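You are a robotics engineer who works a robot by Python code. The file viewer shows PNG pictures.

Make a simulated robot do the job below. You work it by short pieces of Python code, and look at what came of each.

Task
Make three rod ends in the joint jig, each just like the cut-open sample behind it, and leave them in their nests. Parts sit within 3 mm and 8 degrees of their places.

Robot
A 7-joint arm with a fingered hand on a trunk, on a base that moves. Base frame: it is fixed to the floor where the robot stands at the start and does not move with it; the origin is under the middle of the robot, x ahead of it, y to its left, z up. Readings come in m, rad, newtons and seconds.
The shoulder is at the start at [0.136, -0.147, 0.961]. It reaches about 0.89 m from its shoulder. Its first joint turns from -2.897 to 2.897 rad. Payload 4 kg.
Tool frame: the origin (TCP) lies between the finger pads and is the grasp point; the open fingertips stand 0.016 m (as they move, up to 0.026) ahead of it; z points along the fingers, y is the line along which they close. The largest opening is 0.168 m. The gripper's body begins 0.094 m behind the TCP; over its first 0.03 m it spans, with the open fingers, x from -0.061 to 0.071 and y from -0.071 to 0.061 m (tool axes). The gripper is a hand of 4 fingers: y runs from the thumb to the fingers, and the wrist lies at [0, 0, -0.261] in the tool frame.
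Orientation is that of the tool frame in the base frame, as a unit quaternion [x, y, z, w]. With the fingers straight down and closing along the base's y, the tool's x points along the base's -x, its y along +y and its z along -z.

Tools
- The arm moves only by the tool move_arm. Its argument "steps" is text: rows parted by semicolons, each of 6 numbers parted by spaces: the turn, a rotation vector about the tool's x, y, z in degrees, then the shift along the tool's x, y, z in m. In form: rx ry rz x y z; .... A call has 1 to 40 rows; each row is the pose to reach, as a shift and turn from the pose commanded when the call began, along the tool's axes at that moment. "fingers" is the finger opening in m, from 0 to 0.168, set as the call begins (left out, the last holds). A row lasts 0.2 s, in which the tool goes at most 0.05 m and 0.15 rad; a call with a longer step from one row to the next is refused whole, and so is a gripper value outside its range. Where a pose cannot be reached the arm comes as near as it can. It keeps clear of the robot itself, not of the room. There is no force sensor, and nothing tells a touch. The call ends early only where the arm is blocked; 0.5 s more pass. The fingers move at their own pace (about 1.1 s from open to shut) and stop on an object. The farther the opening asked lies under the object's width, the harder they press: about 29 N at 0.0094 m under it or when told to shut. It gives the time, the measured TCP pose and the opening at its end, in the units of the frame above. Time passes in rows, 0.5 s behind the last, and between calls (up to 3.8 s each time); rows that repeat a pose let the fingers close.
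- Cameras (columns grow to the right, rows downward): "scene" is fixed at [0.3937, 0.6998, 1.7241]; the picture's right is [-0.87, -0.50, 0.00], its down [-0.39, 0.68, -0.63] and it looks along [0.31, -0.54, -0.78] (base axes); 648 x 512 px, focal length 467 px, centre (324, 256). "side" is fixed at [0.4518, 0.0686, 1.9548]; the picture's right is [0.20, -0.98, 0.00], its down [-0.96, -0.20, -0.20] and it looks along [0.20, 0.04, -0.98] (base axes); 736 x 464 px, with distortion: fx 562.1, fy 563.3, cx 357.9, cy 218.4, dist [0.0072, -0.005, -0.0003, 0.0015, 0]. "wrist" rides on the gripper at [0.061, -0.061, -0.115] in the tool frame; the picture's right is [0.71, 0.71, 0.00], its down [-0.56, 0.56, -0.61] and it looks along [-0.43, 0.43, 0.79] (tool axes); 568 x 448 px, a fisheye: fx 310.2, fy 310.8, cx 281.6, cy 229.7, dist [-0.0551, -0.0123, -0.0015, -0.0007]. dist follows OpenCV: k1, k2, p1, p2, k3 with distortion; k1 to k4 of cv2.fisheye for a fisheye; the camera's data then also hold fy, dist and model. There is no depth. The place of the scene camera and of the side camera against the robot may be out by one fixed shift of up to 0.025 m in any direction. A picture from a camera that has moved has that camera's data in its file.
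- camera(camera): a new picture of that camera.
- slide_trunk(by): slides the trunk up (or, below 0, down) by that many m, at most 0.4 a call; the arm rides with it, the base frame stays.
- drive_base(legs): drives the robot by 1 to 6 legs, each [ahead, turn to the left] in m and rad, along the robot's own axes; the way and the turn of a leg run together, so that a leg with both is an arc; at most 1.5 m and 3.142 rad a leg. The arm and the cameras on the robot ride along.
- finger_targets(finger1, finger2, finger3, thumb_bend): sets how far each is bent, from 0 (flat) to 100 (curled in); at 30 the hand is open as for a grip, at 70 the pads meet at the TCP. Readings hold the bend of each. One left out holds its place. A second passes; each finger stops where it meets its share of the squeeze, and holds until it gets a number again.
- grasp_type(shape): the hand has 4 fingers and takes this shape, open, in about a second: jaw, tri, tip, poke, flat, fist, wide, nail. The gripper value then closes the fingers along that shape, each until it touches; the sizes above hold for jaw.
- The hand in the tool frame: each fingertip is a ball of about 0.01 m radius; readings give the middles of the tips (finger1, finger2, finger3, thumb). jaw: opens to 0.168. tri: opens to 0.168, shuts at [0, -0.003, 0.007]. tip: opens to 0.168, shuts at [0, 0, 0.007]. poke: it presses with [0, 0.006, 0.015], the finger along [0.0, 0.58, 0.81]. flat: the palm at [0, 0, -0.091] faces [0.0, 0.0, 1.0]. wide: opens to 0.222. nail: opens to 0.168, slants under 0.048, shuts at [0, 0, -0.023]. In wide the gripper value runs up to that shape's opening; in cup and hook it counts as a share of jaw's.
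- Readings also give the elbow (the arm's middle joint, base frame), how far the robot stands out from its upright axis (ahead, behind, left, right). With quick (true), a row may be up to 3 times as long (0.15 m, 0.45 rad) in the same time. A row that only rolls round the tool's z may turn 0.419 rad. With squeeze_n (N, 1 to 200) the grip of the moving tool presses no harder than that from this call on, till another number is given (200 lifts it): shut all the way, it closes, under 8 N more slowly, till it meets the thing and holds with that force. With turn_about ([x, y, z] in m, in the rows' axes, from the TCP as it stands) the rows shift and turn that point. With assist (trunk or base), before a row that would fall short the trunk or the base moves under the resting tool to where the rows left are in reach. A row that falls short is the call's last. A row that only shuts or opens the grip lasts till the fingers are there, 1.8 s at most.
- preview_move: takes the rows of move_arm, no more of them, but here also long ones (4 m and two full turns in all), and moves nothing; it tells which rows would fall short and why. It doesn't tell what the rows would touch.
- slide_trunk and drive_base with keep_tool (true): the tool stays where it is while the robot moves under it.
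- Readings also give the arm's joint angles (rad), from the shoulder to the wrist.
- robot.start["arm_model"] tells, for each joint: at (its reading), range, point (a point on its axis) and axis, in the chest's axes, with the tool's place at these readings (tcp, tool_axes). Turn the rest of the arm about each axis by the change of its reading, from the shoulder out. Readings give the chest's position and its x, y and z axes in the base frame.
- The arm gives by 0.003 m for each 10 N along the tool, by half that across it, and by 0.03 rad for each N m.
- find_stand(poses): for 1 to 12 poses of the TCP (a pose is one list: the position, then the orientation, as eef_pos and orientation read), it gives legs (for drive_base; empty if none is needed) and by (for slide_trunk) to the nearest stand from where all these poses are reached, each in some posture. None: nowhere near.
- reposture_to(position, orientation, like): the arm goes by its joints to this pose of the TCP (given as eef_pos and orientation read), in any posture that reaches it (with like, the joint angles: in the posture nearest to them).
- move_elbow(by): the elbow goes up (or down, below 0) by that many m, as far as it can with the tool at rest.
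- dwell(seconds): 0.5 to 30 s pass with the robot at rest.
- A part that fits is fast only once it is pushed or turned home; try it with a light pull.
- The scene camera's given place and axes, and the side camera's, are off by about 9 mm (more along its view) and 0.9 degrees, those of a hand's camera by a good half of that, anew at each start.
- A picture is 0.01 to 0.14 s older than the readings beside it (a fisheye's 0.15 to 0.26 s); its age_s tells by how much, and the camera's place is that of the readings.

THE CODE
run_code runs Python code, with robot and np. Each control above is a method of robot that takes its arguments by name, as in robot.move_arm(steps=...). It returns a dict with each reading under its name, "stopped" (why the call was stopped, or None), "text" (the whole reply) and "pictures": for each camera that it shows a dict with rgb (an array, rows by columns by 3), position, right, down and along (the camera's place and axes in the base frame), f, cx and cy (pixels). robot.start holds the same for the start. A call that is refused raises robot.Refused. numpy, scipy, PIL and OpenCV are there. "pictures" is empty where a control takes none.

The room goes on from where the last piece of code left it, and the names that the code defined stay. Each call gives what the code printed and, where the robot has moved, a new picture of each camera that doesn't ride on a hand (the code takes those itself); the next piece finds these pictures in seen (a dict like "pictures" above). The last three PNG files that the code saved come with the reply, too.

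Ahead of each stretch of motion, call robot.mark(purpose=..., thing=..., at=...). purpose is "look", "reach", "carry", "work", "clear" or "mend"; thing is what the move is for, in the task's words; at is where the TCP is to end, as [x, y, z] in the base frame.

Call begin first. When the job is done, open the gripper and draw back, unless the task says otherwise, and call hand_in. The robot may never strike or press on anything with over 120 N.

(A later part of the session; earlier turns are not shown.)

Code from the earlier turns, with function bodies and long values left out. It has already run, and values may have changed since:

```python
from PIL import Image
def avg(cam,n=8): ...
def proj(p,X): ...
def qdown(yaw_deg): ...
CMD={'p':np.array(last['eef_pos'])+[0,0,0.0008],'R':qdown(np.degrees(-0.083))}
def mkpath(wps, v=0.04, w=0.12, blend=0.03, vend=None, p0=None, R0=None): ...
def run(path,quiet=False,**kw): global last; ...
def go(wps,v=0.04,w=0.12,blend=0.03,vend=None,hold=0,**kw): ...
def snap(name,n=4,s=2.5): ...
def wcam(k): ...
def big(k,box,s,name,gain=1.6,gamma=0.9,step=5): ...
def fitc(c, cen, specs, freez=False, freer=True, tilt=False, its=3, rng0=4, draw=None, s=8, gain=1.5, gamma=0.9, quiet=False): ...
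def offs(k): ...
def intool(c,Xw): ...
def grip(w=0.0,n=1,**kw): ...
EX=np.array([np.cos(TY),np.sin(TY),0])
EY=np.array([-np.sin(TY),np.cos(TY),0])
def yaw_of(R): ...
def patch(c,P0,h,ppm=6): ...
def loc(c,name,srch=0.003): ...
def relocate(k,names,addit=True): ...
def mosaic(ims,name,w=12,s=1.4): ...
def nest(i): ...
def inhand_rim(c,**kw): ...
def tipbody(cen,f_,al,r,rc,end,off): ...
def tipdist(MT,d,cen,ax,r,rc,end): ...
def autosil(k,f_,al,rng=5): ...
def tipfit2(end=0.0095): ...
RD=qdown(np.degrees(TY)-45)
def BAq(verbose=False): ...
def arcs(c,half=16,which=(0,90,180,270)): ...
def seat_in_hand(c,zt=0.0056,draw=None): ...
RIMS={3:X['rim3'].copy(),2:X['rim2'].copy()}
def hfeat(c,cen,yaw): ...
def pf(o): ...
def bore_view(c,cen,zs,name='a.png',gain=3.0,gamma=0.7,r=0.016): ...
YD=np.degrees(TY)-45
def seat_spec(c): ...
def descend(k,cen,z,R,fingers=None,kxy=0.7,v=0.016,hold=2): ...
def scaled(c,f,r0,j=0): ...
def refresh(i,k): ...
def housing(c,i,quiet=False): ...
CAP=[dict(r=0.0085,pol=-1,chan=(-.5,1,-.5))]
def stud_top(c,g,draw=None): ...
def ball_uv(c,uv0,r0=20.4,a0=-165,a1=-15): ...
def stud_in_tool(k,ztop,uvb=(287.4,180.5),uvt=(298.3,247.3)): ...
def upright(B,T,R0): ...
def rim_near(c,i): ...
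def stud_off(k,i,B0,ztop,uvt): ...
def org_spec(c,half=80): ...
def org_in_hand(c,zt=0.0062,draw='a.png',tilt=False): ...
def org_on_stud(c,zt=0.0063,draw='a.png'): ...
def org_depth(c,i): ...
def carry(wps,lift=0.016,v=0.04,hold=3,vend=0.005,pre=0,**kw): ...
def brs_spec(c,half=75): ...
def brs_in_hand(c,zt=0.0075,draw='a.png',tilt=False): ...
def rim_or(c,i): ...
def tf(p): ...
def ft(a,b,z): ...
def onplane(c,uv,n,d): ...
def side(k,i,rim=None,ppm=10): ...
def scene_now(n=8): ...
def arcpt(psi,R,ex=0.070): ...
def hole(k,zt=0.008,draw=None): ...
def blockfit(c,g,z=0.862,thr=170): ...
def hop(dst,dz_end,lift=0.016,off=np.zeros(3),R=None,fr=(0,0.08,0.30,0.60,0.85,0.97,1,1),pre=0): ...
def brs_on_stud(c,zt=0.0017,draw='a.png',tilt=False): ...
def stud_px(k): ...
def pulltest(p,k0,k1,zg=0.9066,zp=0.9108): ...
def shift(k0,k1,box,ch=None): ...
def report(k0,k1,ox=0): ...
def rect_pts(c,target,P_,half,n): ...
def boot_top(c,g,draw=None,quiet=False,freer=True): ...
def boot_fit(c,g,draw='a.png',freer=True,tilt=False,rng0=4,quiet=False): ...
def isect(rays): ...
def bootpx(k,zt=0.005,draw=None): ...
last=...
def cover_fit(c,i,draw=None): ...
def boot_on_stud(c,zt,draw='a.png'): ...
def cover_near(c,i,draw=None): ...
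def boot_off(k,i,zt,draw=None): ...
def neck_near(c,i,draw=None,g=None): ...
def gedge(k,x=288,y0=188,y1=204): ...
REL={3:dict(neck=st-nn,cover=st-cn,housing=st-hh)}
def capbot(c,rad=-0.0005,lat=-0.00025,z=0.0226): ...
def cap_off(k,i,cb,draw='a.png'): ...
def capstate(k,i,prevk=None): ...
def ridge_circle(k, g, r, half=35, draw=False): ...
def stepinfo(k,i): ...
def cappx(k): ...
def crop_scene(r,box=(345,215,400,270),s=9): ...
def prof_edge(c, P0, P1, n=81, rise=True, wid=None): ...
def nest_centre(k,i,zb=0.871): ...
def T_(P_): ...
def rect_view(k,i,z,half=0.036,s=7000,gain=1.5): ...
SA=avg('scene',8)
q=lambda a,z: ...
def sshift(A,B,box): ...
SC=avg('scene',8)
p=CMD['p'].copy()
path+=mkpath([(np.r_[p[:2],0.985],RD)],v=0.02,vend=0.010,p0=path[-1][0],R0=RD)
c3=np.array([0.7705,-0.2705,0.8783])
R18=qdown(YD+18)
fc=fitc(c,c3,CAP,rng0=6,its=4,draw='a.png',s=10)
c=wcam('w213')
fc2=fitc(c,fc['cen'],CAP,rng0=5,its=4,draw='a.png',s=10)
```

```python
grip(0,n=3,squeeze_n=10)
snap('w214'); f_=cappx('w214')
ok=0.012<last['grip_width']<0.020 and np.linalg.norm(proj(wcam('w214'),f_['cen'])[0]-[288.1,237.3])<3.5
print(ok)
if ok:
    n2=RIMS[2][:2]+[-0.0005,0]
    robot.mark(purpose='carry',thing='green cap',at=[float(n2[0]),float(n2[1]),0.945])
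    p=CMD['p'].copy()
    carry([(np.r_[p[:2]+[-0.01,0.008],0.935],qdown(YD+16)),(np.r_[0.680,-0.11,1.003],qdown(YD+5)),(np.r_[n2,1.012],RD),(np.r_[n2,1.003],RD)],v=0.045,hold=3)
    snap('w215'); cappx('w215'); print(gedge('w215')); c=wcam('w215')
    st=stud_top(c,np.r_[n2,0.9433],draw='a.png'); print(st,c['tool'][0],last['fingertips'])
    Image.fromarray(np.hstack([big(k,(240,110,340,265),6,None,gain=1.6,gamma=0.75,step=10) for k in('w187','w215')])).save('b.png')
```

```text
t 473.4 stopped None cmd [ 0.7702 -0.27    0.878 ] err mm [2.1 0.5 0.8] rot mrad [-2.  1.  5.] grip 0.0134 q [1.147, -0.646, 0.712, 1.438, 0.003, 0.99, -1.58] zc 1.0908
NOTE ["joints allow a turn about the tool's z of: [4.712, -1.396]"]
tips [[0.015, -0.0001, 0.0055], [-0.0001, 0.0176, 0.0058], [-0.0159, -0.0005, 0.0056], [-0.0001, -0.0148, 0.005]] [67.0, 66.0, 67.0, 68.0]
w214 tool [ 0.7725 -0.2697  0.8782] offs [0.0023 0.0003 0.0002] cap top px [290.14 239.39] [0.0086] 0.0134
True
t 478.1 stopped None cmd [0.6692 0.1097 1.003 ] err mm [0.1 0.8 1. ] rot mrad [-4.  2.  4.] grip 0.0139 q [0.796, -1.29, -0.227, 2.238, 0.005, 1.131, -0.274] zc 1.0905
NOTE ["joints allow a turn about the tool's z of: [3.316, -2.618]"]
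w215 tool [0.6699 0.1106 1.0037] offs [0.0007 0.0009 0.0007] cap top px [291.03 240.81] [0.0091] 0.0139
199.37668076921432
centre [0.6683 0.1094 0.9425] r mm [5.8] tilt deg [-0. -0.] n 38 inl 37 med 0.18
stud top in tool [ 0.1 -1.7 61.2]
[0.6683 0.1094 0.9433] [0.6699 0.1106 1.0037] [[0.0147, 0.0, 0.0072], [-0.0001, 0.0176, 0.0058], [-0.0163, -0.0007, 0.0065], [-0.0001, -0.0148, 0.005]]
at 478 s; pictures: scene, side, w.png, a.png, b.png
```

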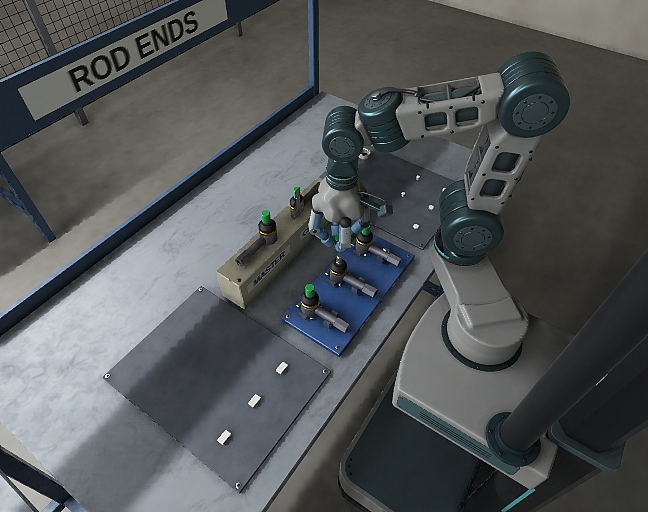

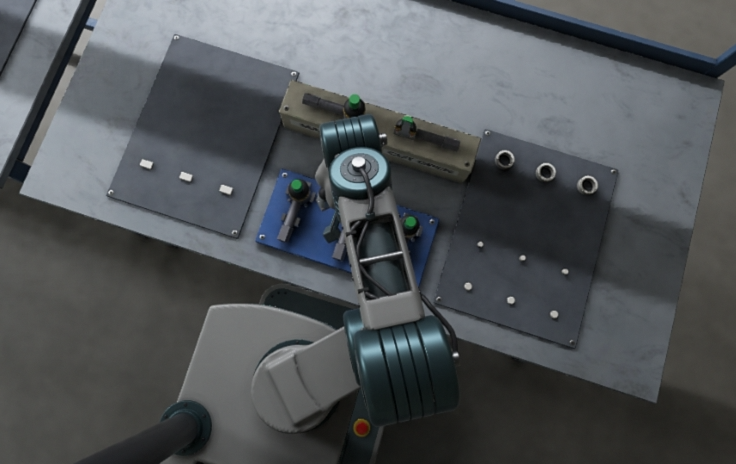

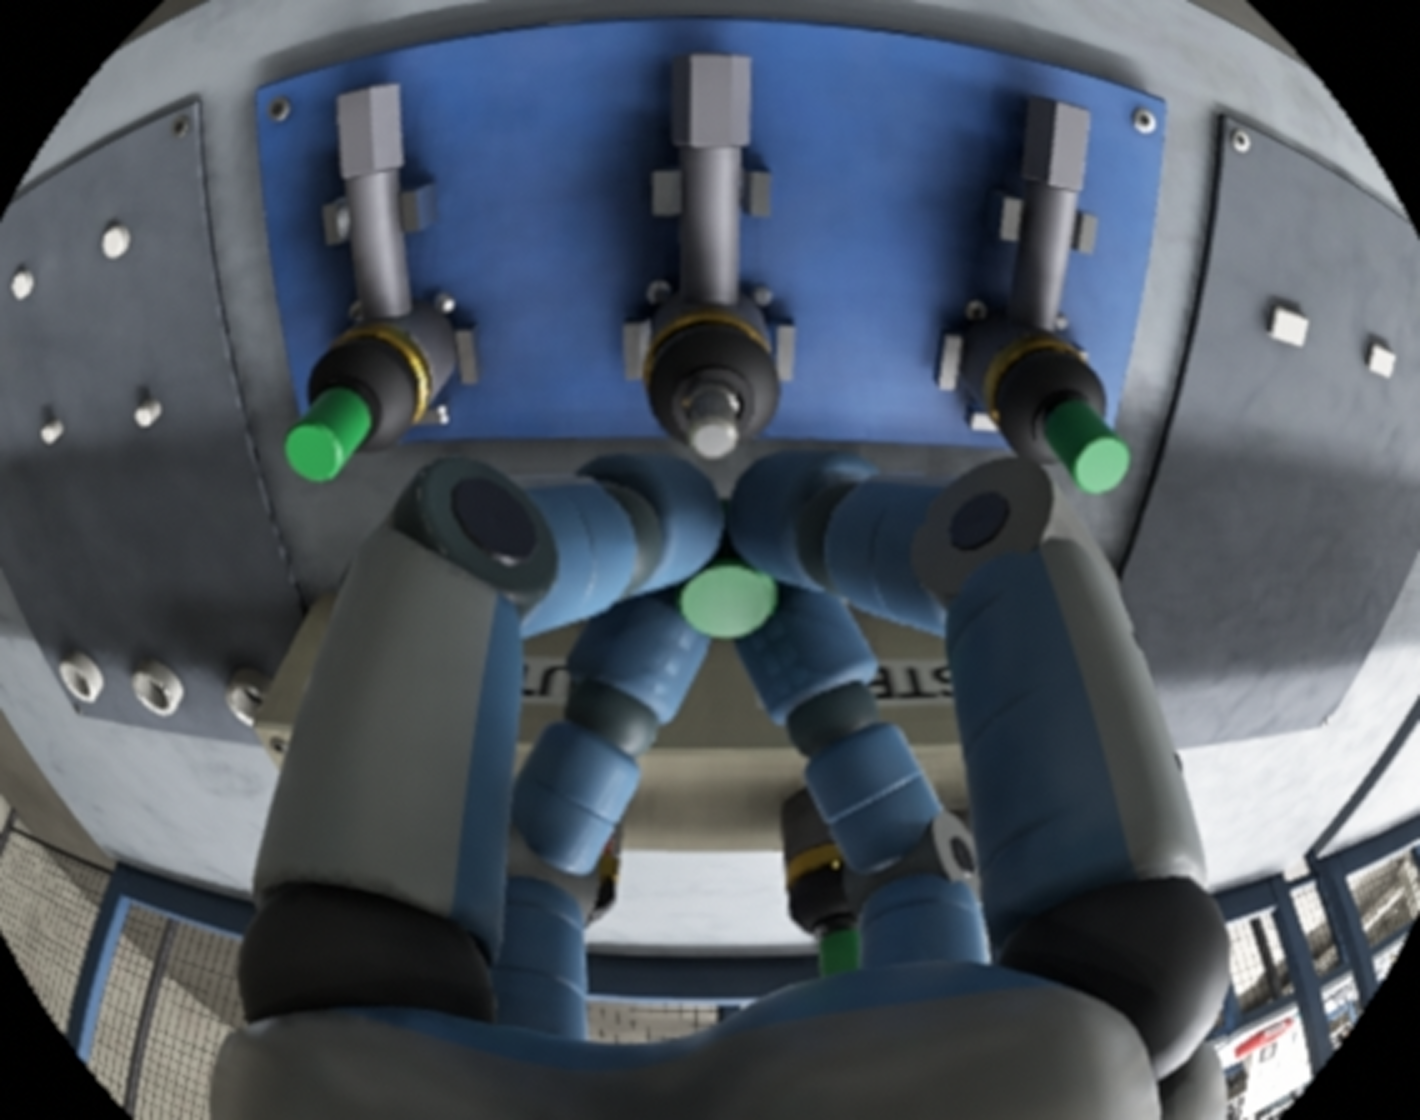

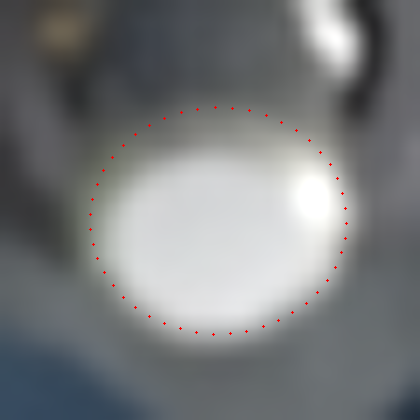

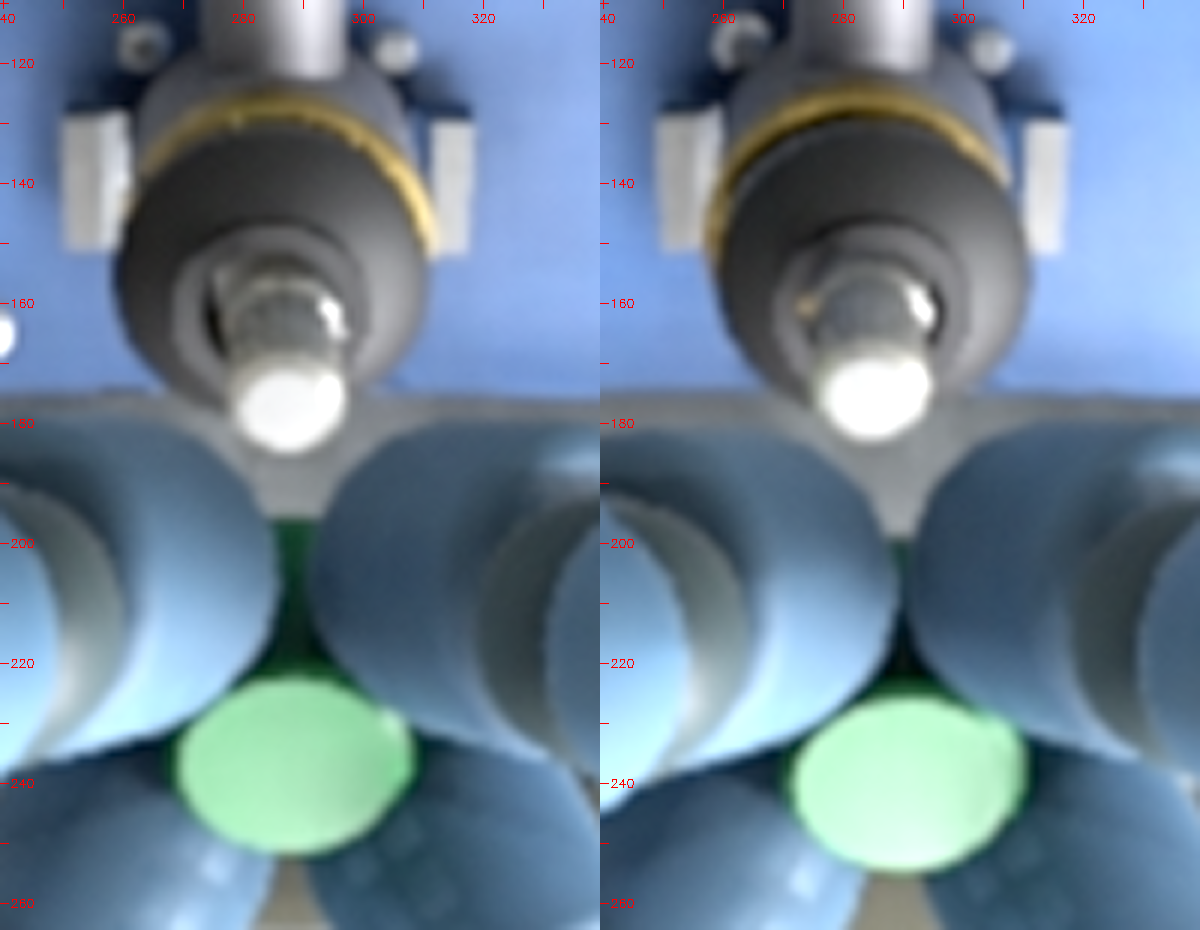

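```python
c=wcam('w215'); nn=neck_near(c,2); cn=cover_near(c,2); hh=housing(c,2,quiet=True)
st_true=st+0.0010*EX
REL[2]=dict(neck=st_true-nn,cover=st_true-cn,housing=st_true-hh)
for nm in REL[2]: print(nm,(np.array([REL[2][nm]@EX,REL[2][nm]@EY])*1000).round(2))
CB=(-0.0023,0.0009,0.0226)
d=st_true-capbot(c,*CB); print((tf(st_true)-tf(capbot(c,*CB)))*1000)
p=CMD['p'].copy(); p[:2]+=0.68*d[:2]
go([(np.r_[p[:2],0.99],RD),(np.r_[p[:2],0.9695],RD)],v=0.012,vend=0.003,blend=0.004,hold=2)
snap('w216'); D=capstate('w216',2,'w215'); stepinfo('w216',2)
```

```text
centre [0.6699 0.1092 0.9208] r mm [11.5] tilt deg [-0. -0.] n 26 inl 23 med 0.11
neck [-0.57  0.06]
cover [-1.23  1.25]
housing [-0.36 -0.05]
[[ -2.6733  -2.1514 -37.7907]]
t 480.3 stopped None cmd [0.6672 0.1084 0.9695] err mm [-0.3 -0.   2.8] rot mrad [-4.  2.  4.] grip 0.0124 q [0.801, -1.292, -0.188, 2.321, 0.003, 1.011, -0.276] zc 1.0905
NOTE ["joints allow a turn about the tool's z of: [3.316, -2.618]"]
centre [0.6698 0.1094 0.9208] r mm [11.5] tilt deg [-0. -0.] n 25 inl 24 med 0.11
w216 stud - cap by neck/cover/housing [[-0.19, 0.55], [-0.83, 4.96], [0.07, 0.24]] cap bottom z 0.9494 offs [-0.0002 -0.0001  0.0025]
cap top px [290.47 240.47] r [0.0091] gedge 198.24 [[0.0147, 0.0, 0.0072], [0.0005, 0.0168, 0.0058], [-0.0163, -0.0007, 0.0065], [-0.0002, -0.0139, 0.0072]]
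centre [0.6698 0.1094 0.9208] r mm [11.5] tilt deg [-0. -0.] n 25 inl 24 med 0.11
w216 step-neck [-0.45 -0.22] step-housing [-0.5  -0.02] 0.228 step-tool [-0.72  2.48 48.45]
at 480 s; pictures: scene, side, w.png, a.png, b.png
```

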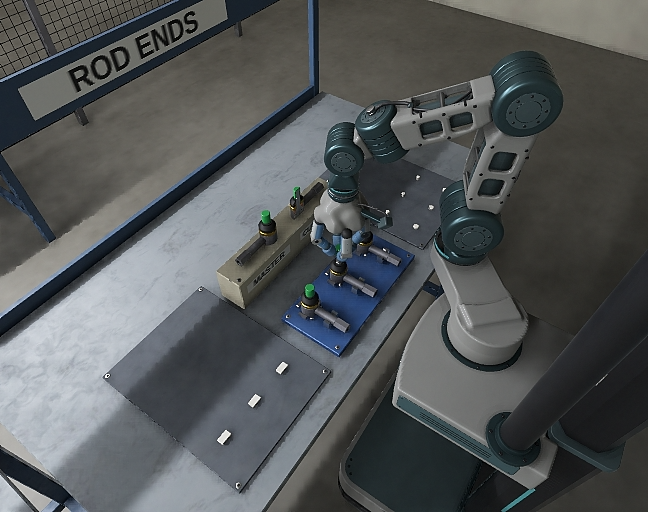

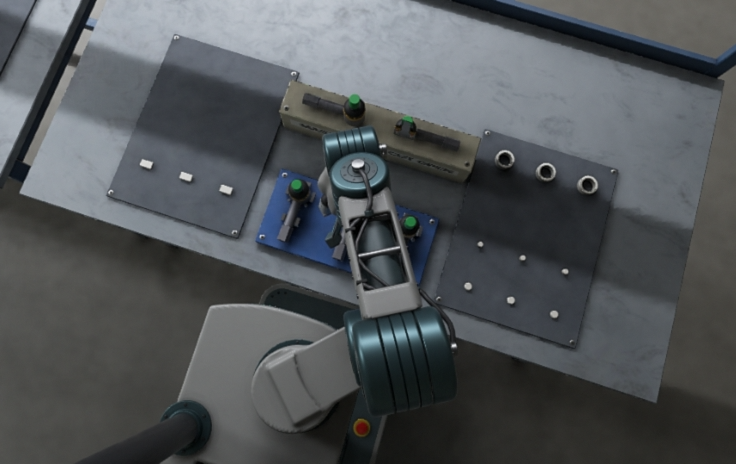

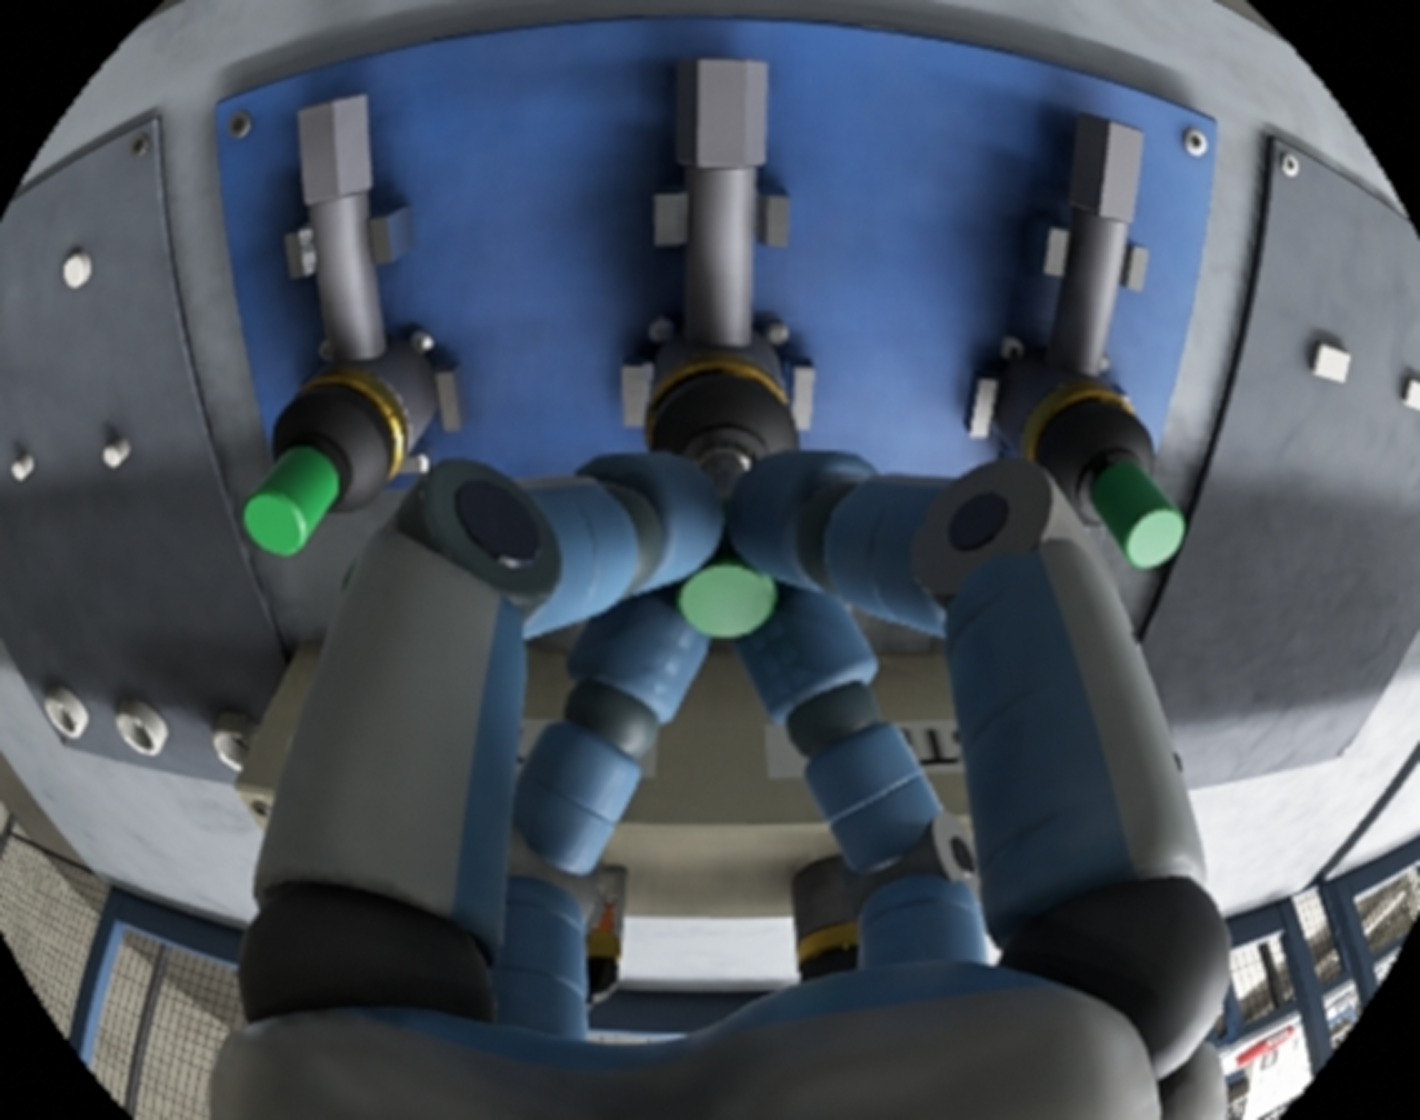

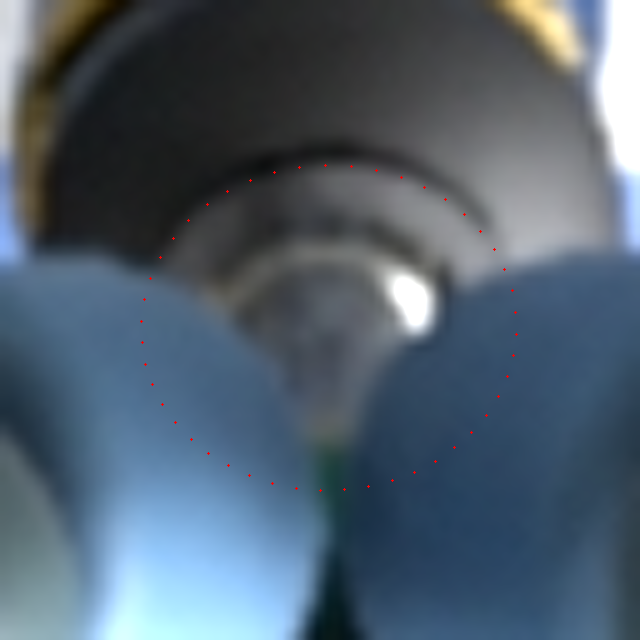

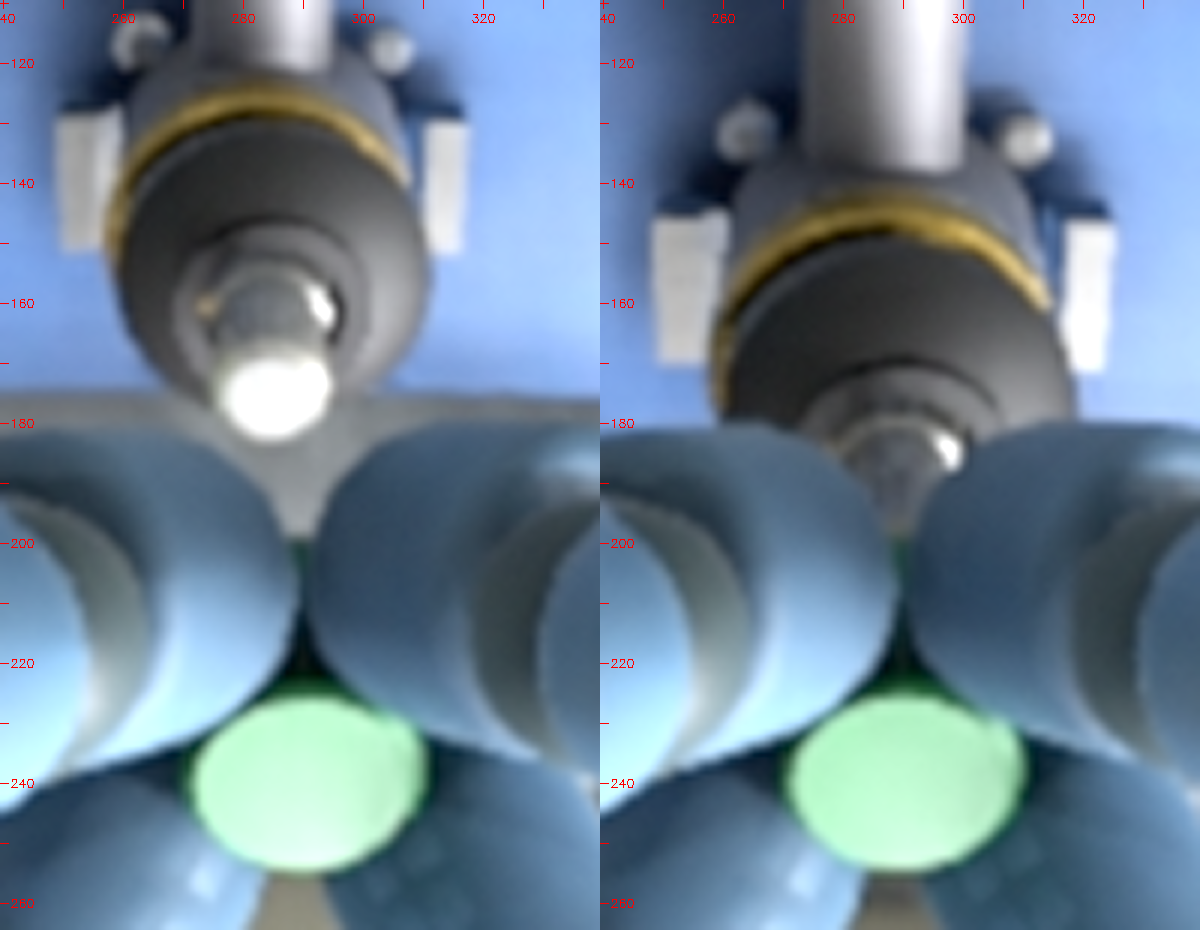

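```python
CB=(-0.0021,0.0007,0.0226)
p=CMD['p'].copy(); p[:2]+=(0.0001*EX+0.0004*EY)[:2]
run([(np.r_[p[:2],z],RD) for z in(0.968,0.9665,0.9652,0.9652,0.9652)])
snap('w217'); D=capstate('w217',2,'w216'); stepinfo('w217',2)
```

```text
t 481.8 stopped None cmd [0.6674 0.1088 0.9652] err mm [-2.7  1.2 -1.1] rot mrad [-4.  2.  4.] grip 0.0132 q [0.799, -1.293, -0.18, 2.339, 0.003, 0.983, -0.272] zc 1.0905
NOTE ["joints allow a turn about the tool's z of: [3.316, -2.618]"]
centre [0.6692 0.1098 0.9208] r mm [11.5] tilt deg [-0.  0.] n 20 inl 19 med 0.18
w217 stud - cap by neck/cover/housing [[1.3, 0.35], [2.68, 0.6], [1.55, -0.26]] cap bottom z 0.9427 offs [-0.0022  0.0005  0.0001]
cap top px [290.52 240.69] r [0.0091] gedge 198.9 [[0.0148, -0.0001, 0.0058], [0.0005, 0.0168, 0.0058], [-0.0163, -0.0007, 0.0065], [-0.0002, -0.0139, 0.0072]]
centre [0.6692 0.1098 0.9208] r mm [11.5] tilt deg [-0.  0.] n 20 inl 19 med 0.18
w217 step-neck [-0.08 -0.21] step-housing [-0.11  0.29] 0.235 step-tool [-2.17  3.37 41.84]
at 482 s; pictures: scene, side, w.png, a.png, b.png
```

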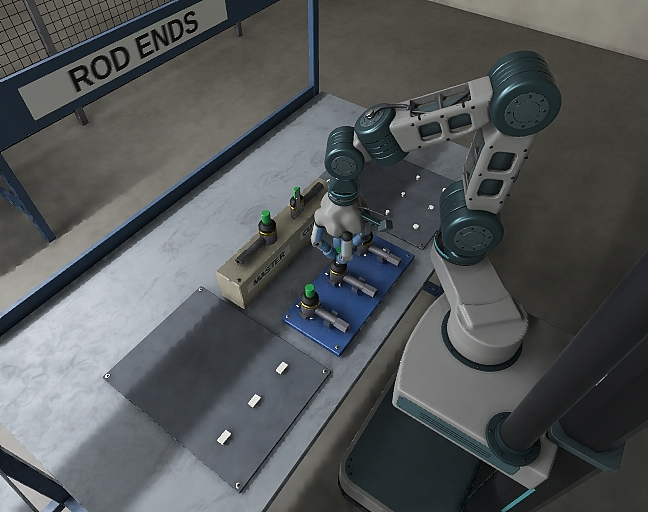

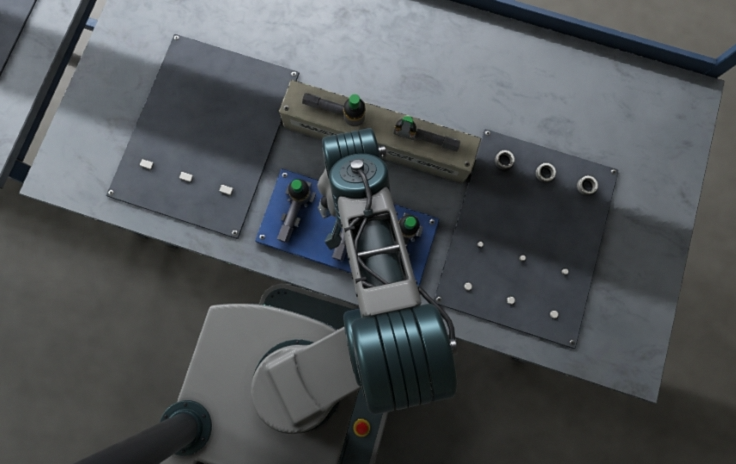

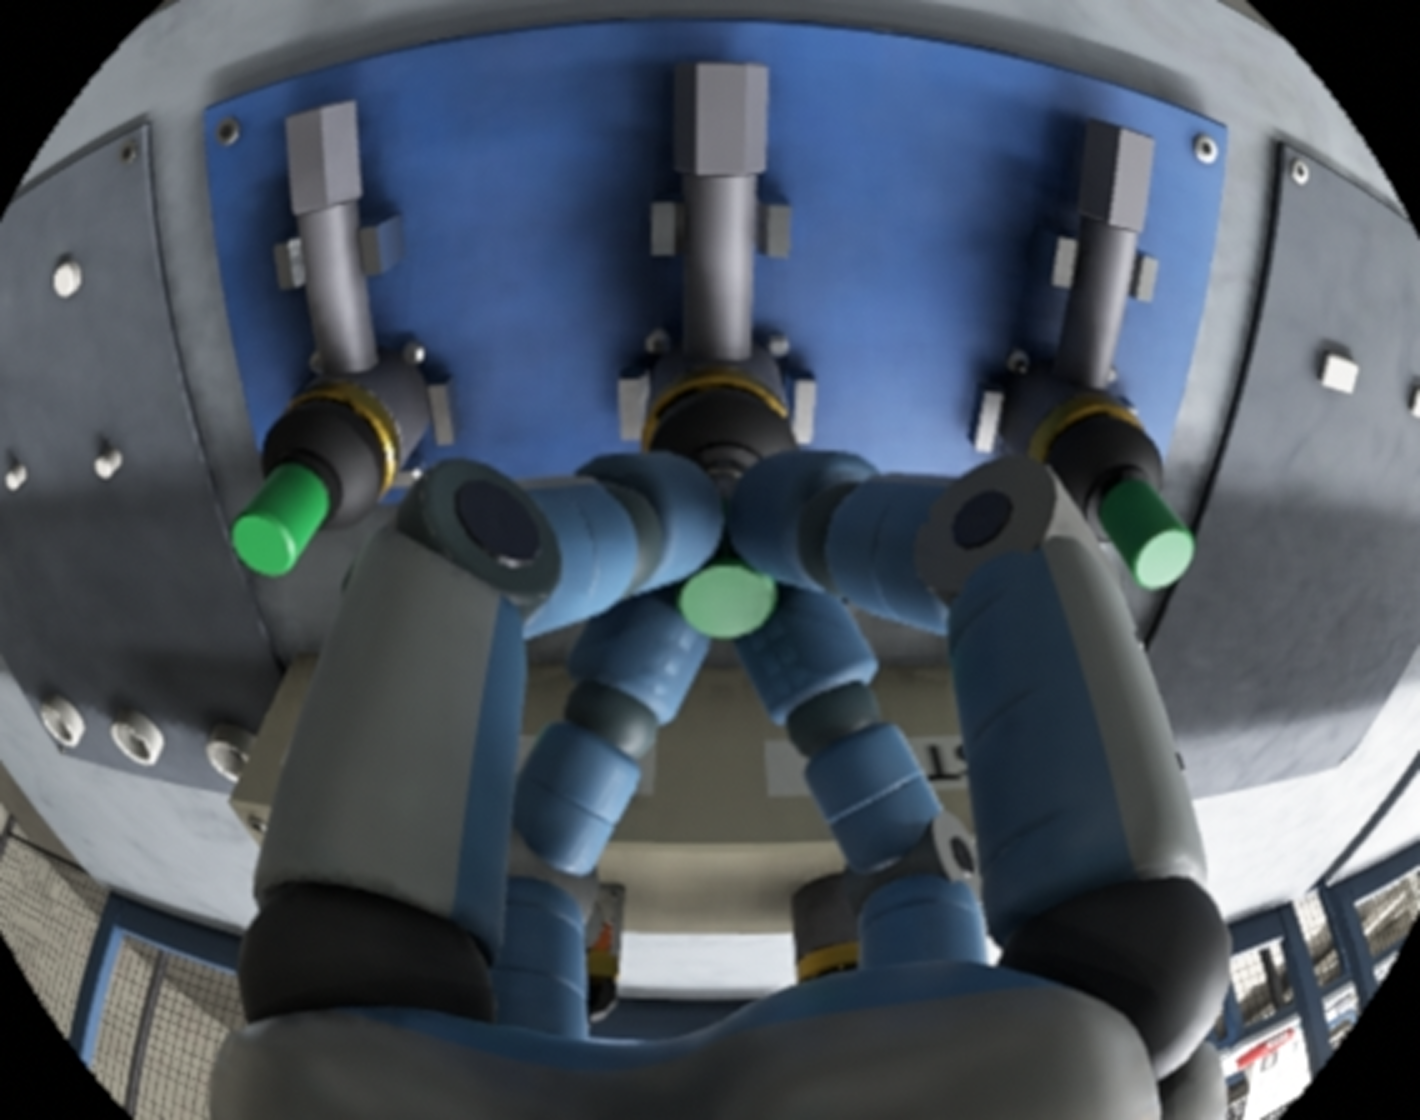

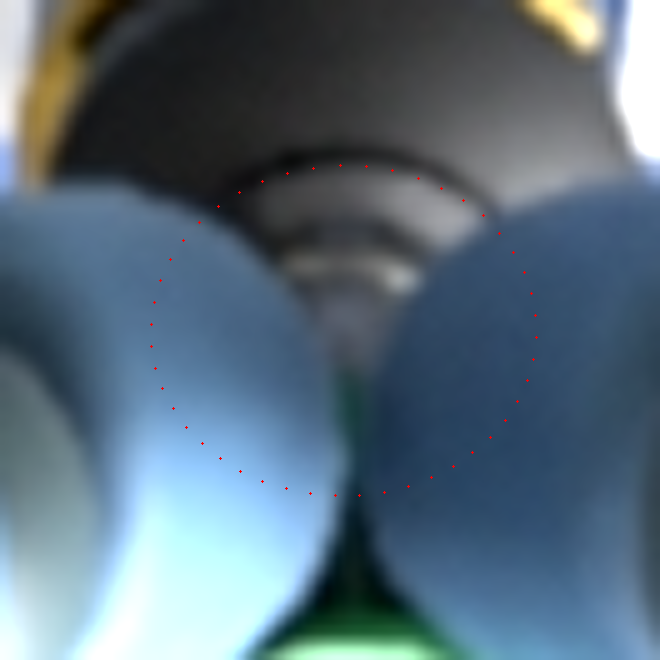

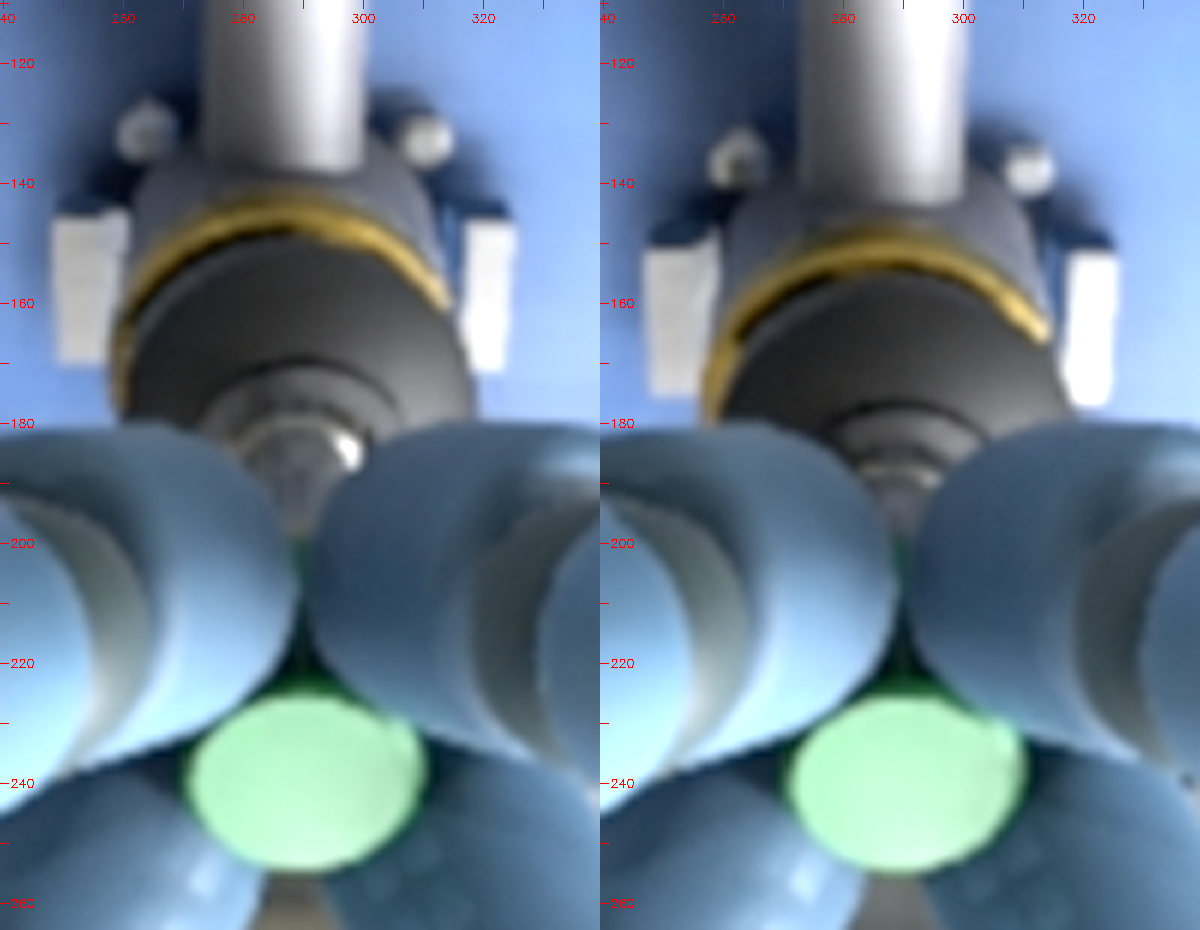

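```python
p=CMD['p'].copy(); p0=p.copy(); p[:2]+=(0.0011*EX+0.0*EY)[:2]
run([((p+p0)/2,RD),(p,RD),(p,RD),(p,RD)])
snap('w218'); D=capstate('w218',2,'w217'); stepinfo('w218',2)
```

```text
t 483.2 stopped None cmd [0.6685 0.1087 0.9652] err mm [-1.5 -0.3 -0.4] rot mrad [-4.  2.  4.] grip 0.0132 q [0.799, -1.29, -0.175, 2.335, 0.003, 0.983, -0.276] zc 1.0905
NOTE ["joints allow a turn about the tool's z of: [3.316, -2.618]"]
centre [0.6689 0.1098 0.9208] r mm [11.5] tilt deg [-0. -0.] n 20 inl 19 med 0.15
w218 stud - cap by neck/cover/housing [[-0.33, 0.78], [0.76, 0.7], [-0.02, -0.09]] cap bottom z 0.9423 offs [-0.002  -0.0001 -0.0003]
cap top px [290.61 240.26] r [0.0091] gedge 197.97 [[0.0148, -0.0001, 0.0058], [0.0005, 0.0168, 0.0058], [-0.0163, -0.0007, 0.0065], [-0.0002, -0.0139, 0.0072]]
centre [0.6689 0.1098 0.9208] r mm [11.5] tilt deg [-0. -0.] n 20 inl 19 med 0.15
w218 step-neck [-0.36 -0.47] step-housing [-0.46  0.29] 0.211 step-tool [-0.71  2.13 41.41]
at 483 s; pictures: scene, side, w.png, a.png, b.png
```

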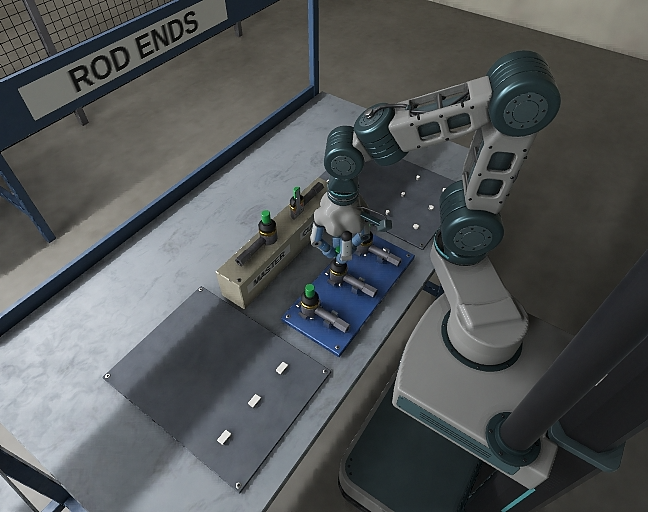

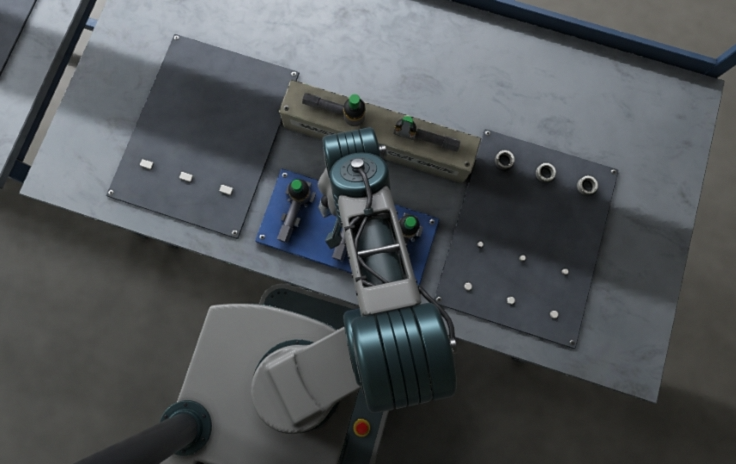

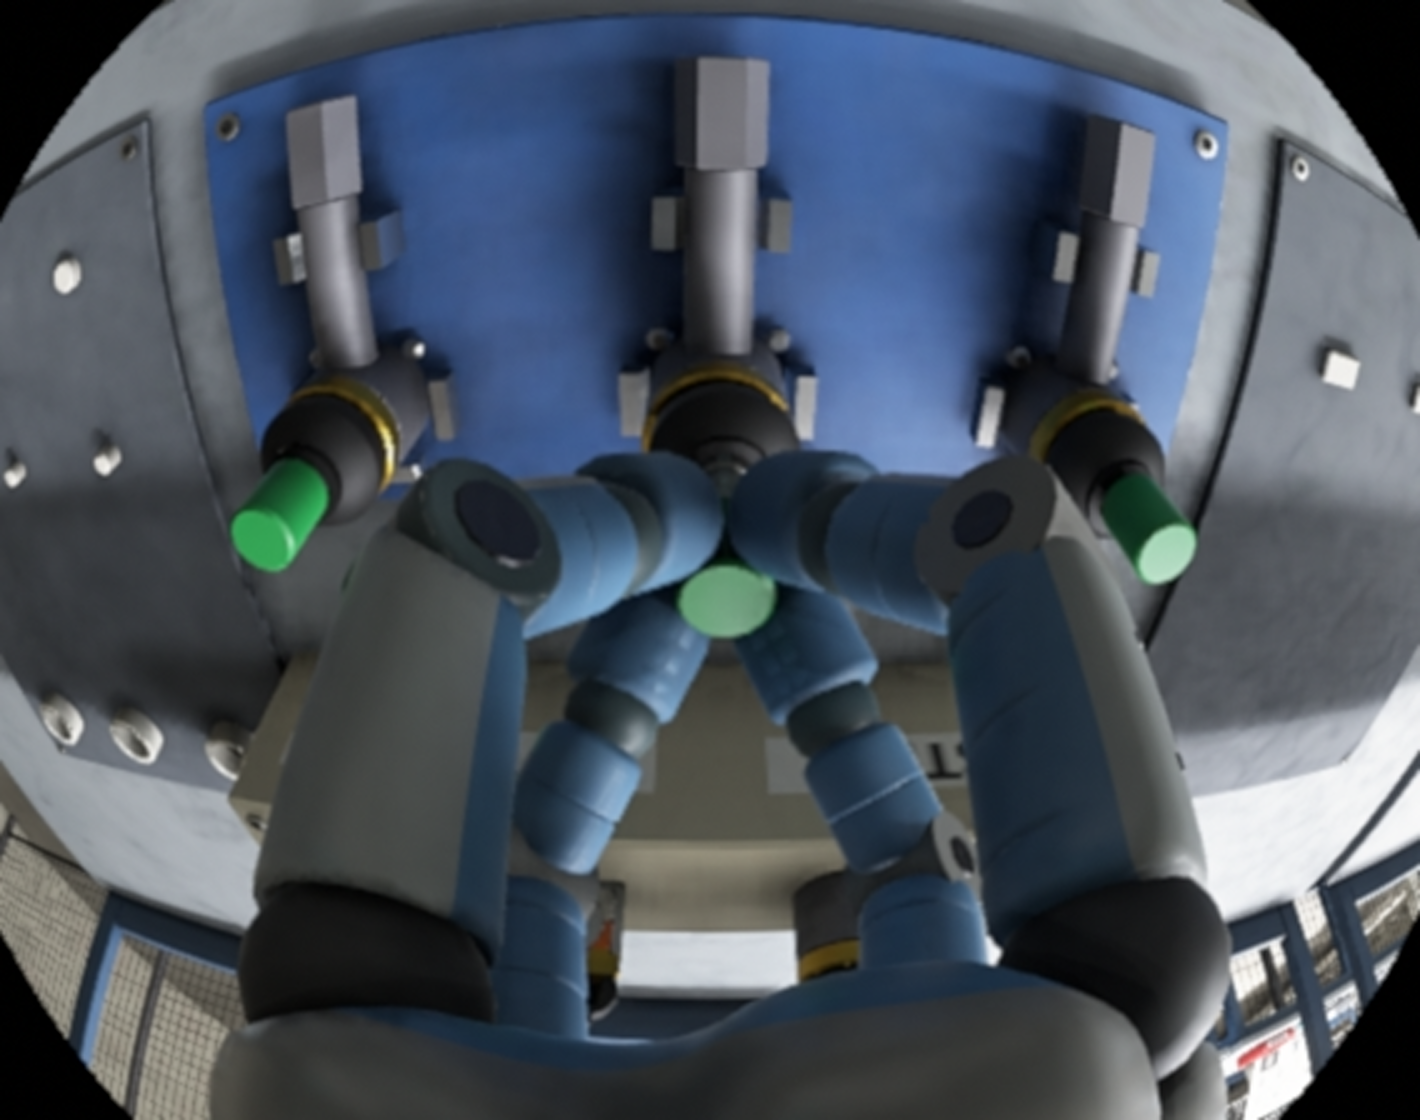

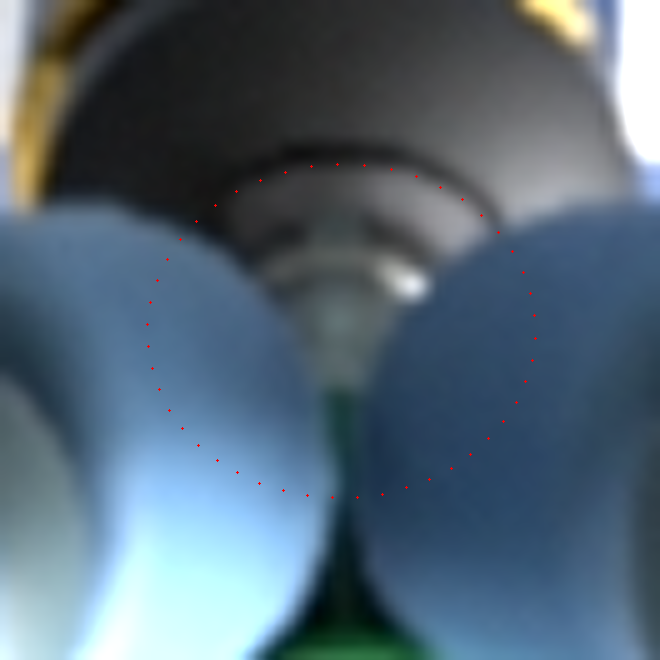

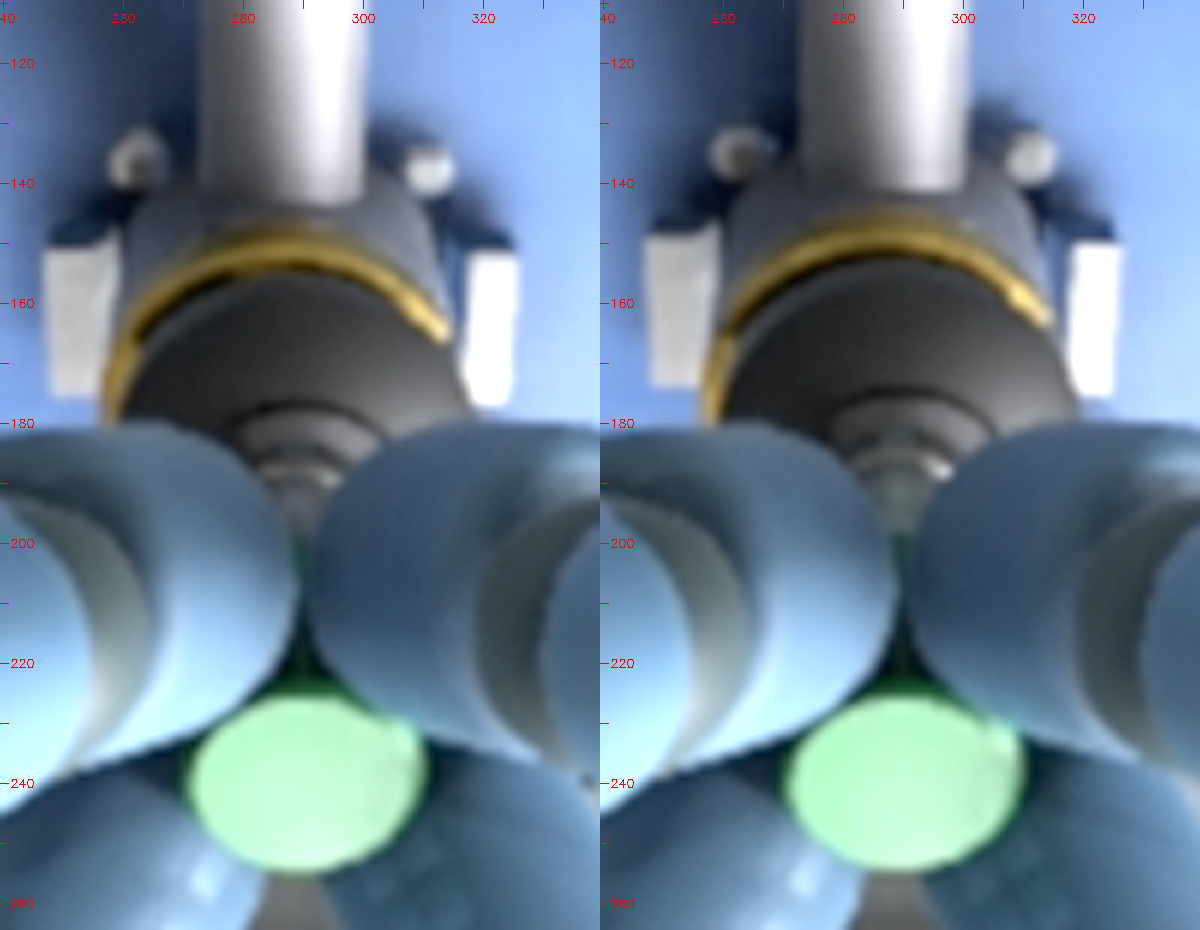

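```python
p=CMD['p'].copy(); p[:2]+=(0.0*EX+0.0002*EY)[:2]
run([(np.r_[p[:2],z],RD) for z in(0.9641,0.9629,0.9617,0.9605,0.9595,0.9595,0.9595)])
snap('w219'); D=capstate('w219',2,'w218'); print(offs('w219')[0])
```

```text
t 485.1 stopped None cmd [0.6685 0.1089 0.9595] err mm [-0.3  0.2  0.5] rot mrad [-4.  2.  4.] grip 0.0124 q [0.796, -1.285, -0.161, 2.34, 0.003, 0.962, -0.278] zc 1.0905
NOTE ["joints allow a turn about the tool's z of: [3.316, -2.618]"]
centre [0.6693 0.1097 0.9208] r mm [11.5] tilt deg [-0.  0.] n 19 inl 17 med 0.20
w219 stud - cap by neck/cover/housing [[-1.5, 0.15], [-0.17, 0.31], [-1.33, -0.56]] cap bottom z 0.9377 offs [-0.0004  0.0002  0.0008]
cap top px [290.61 240.31] r [0.0091] gedge 199.21 [[0.0153, 0.0002, 0.0073], [0.0005, 0.0168, 0.0058], [-0.0163, -0.0007, 0.0065], [-0.0002, -0.0139, 0.0072]]
[-0.0004  0.0002  0.0008]
at 485 s; pictures: scene, side, w.png, a.png, b.png
```

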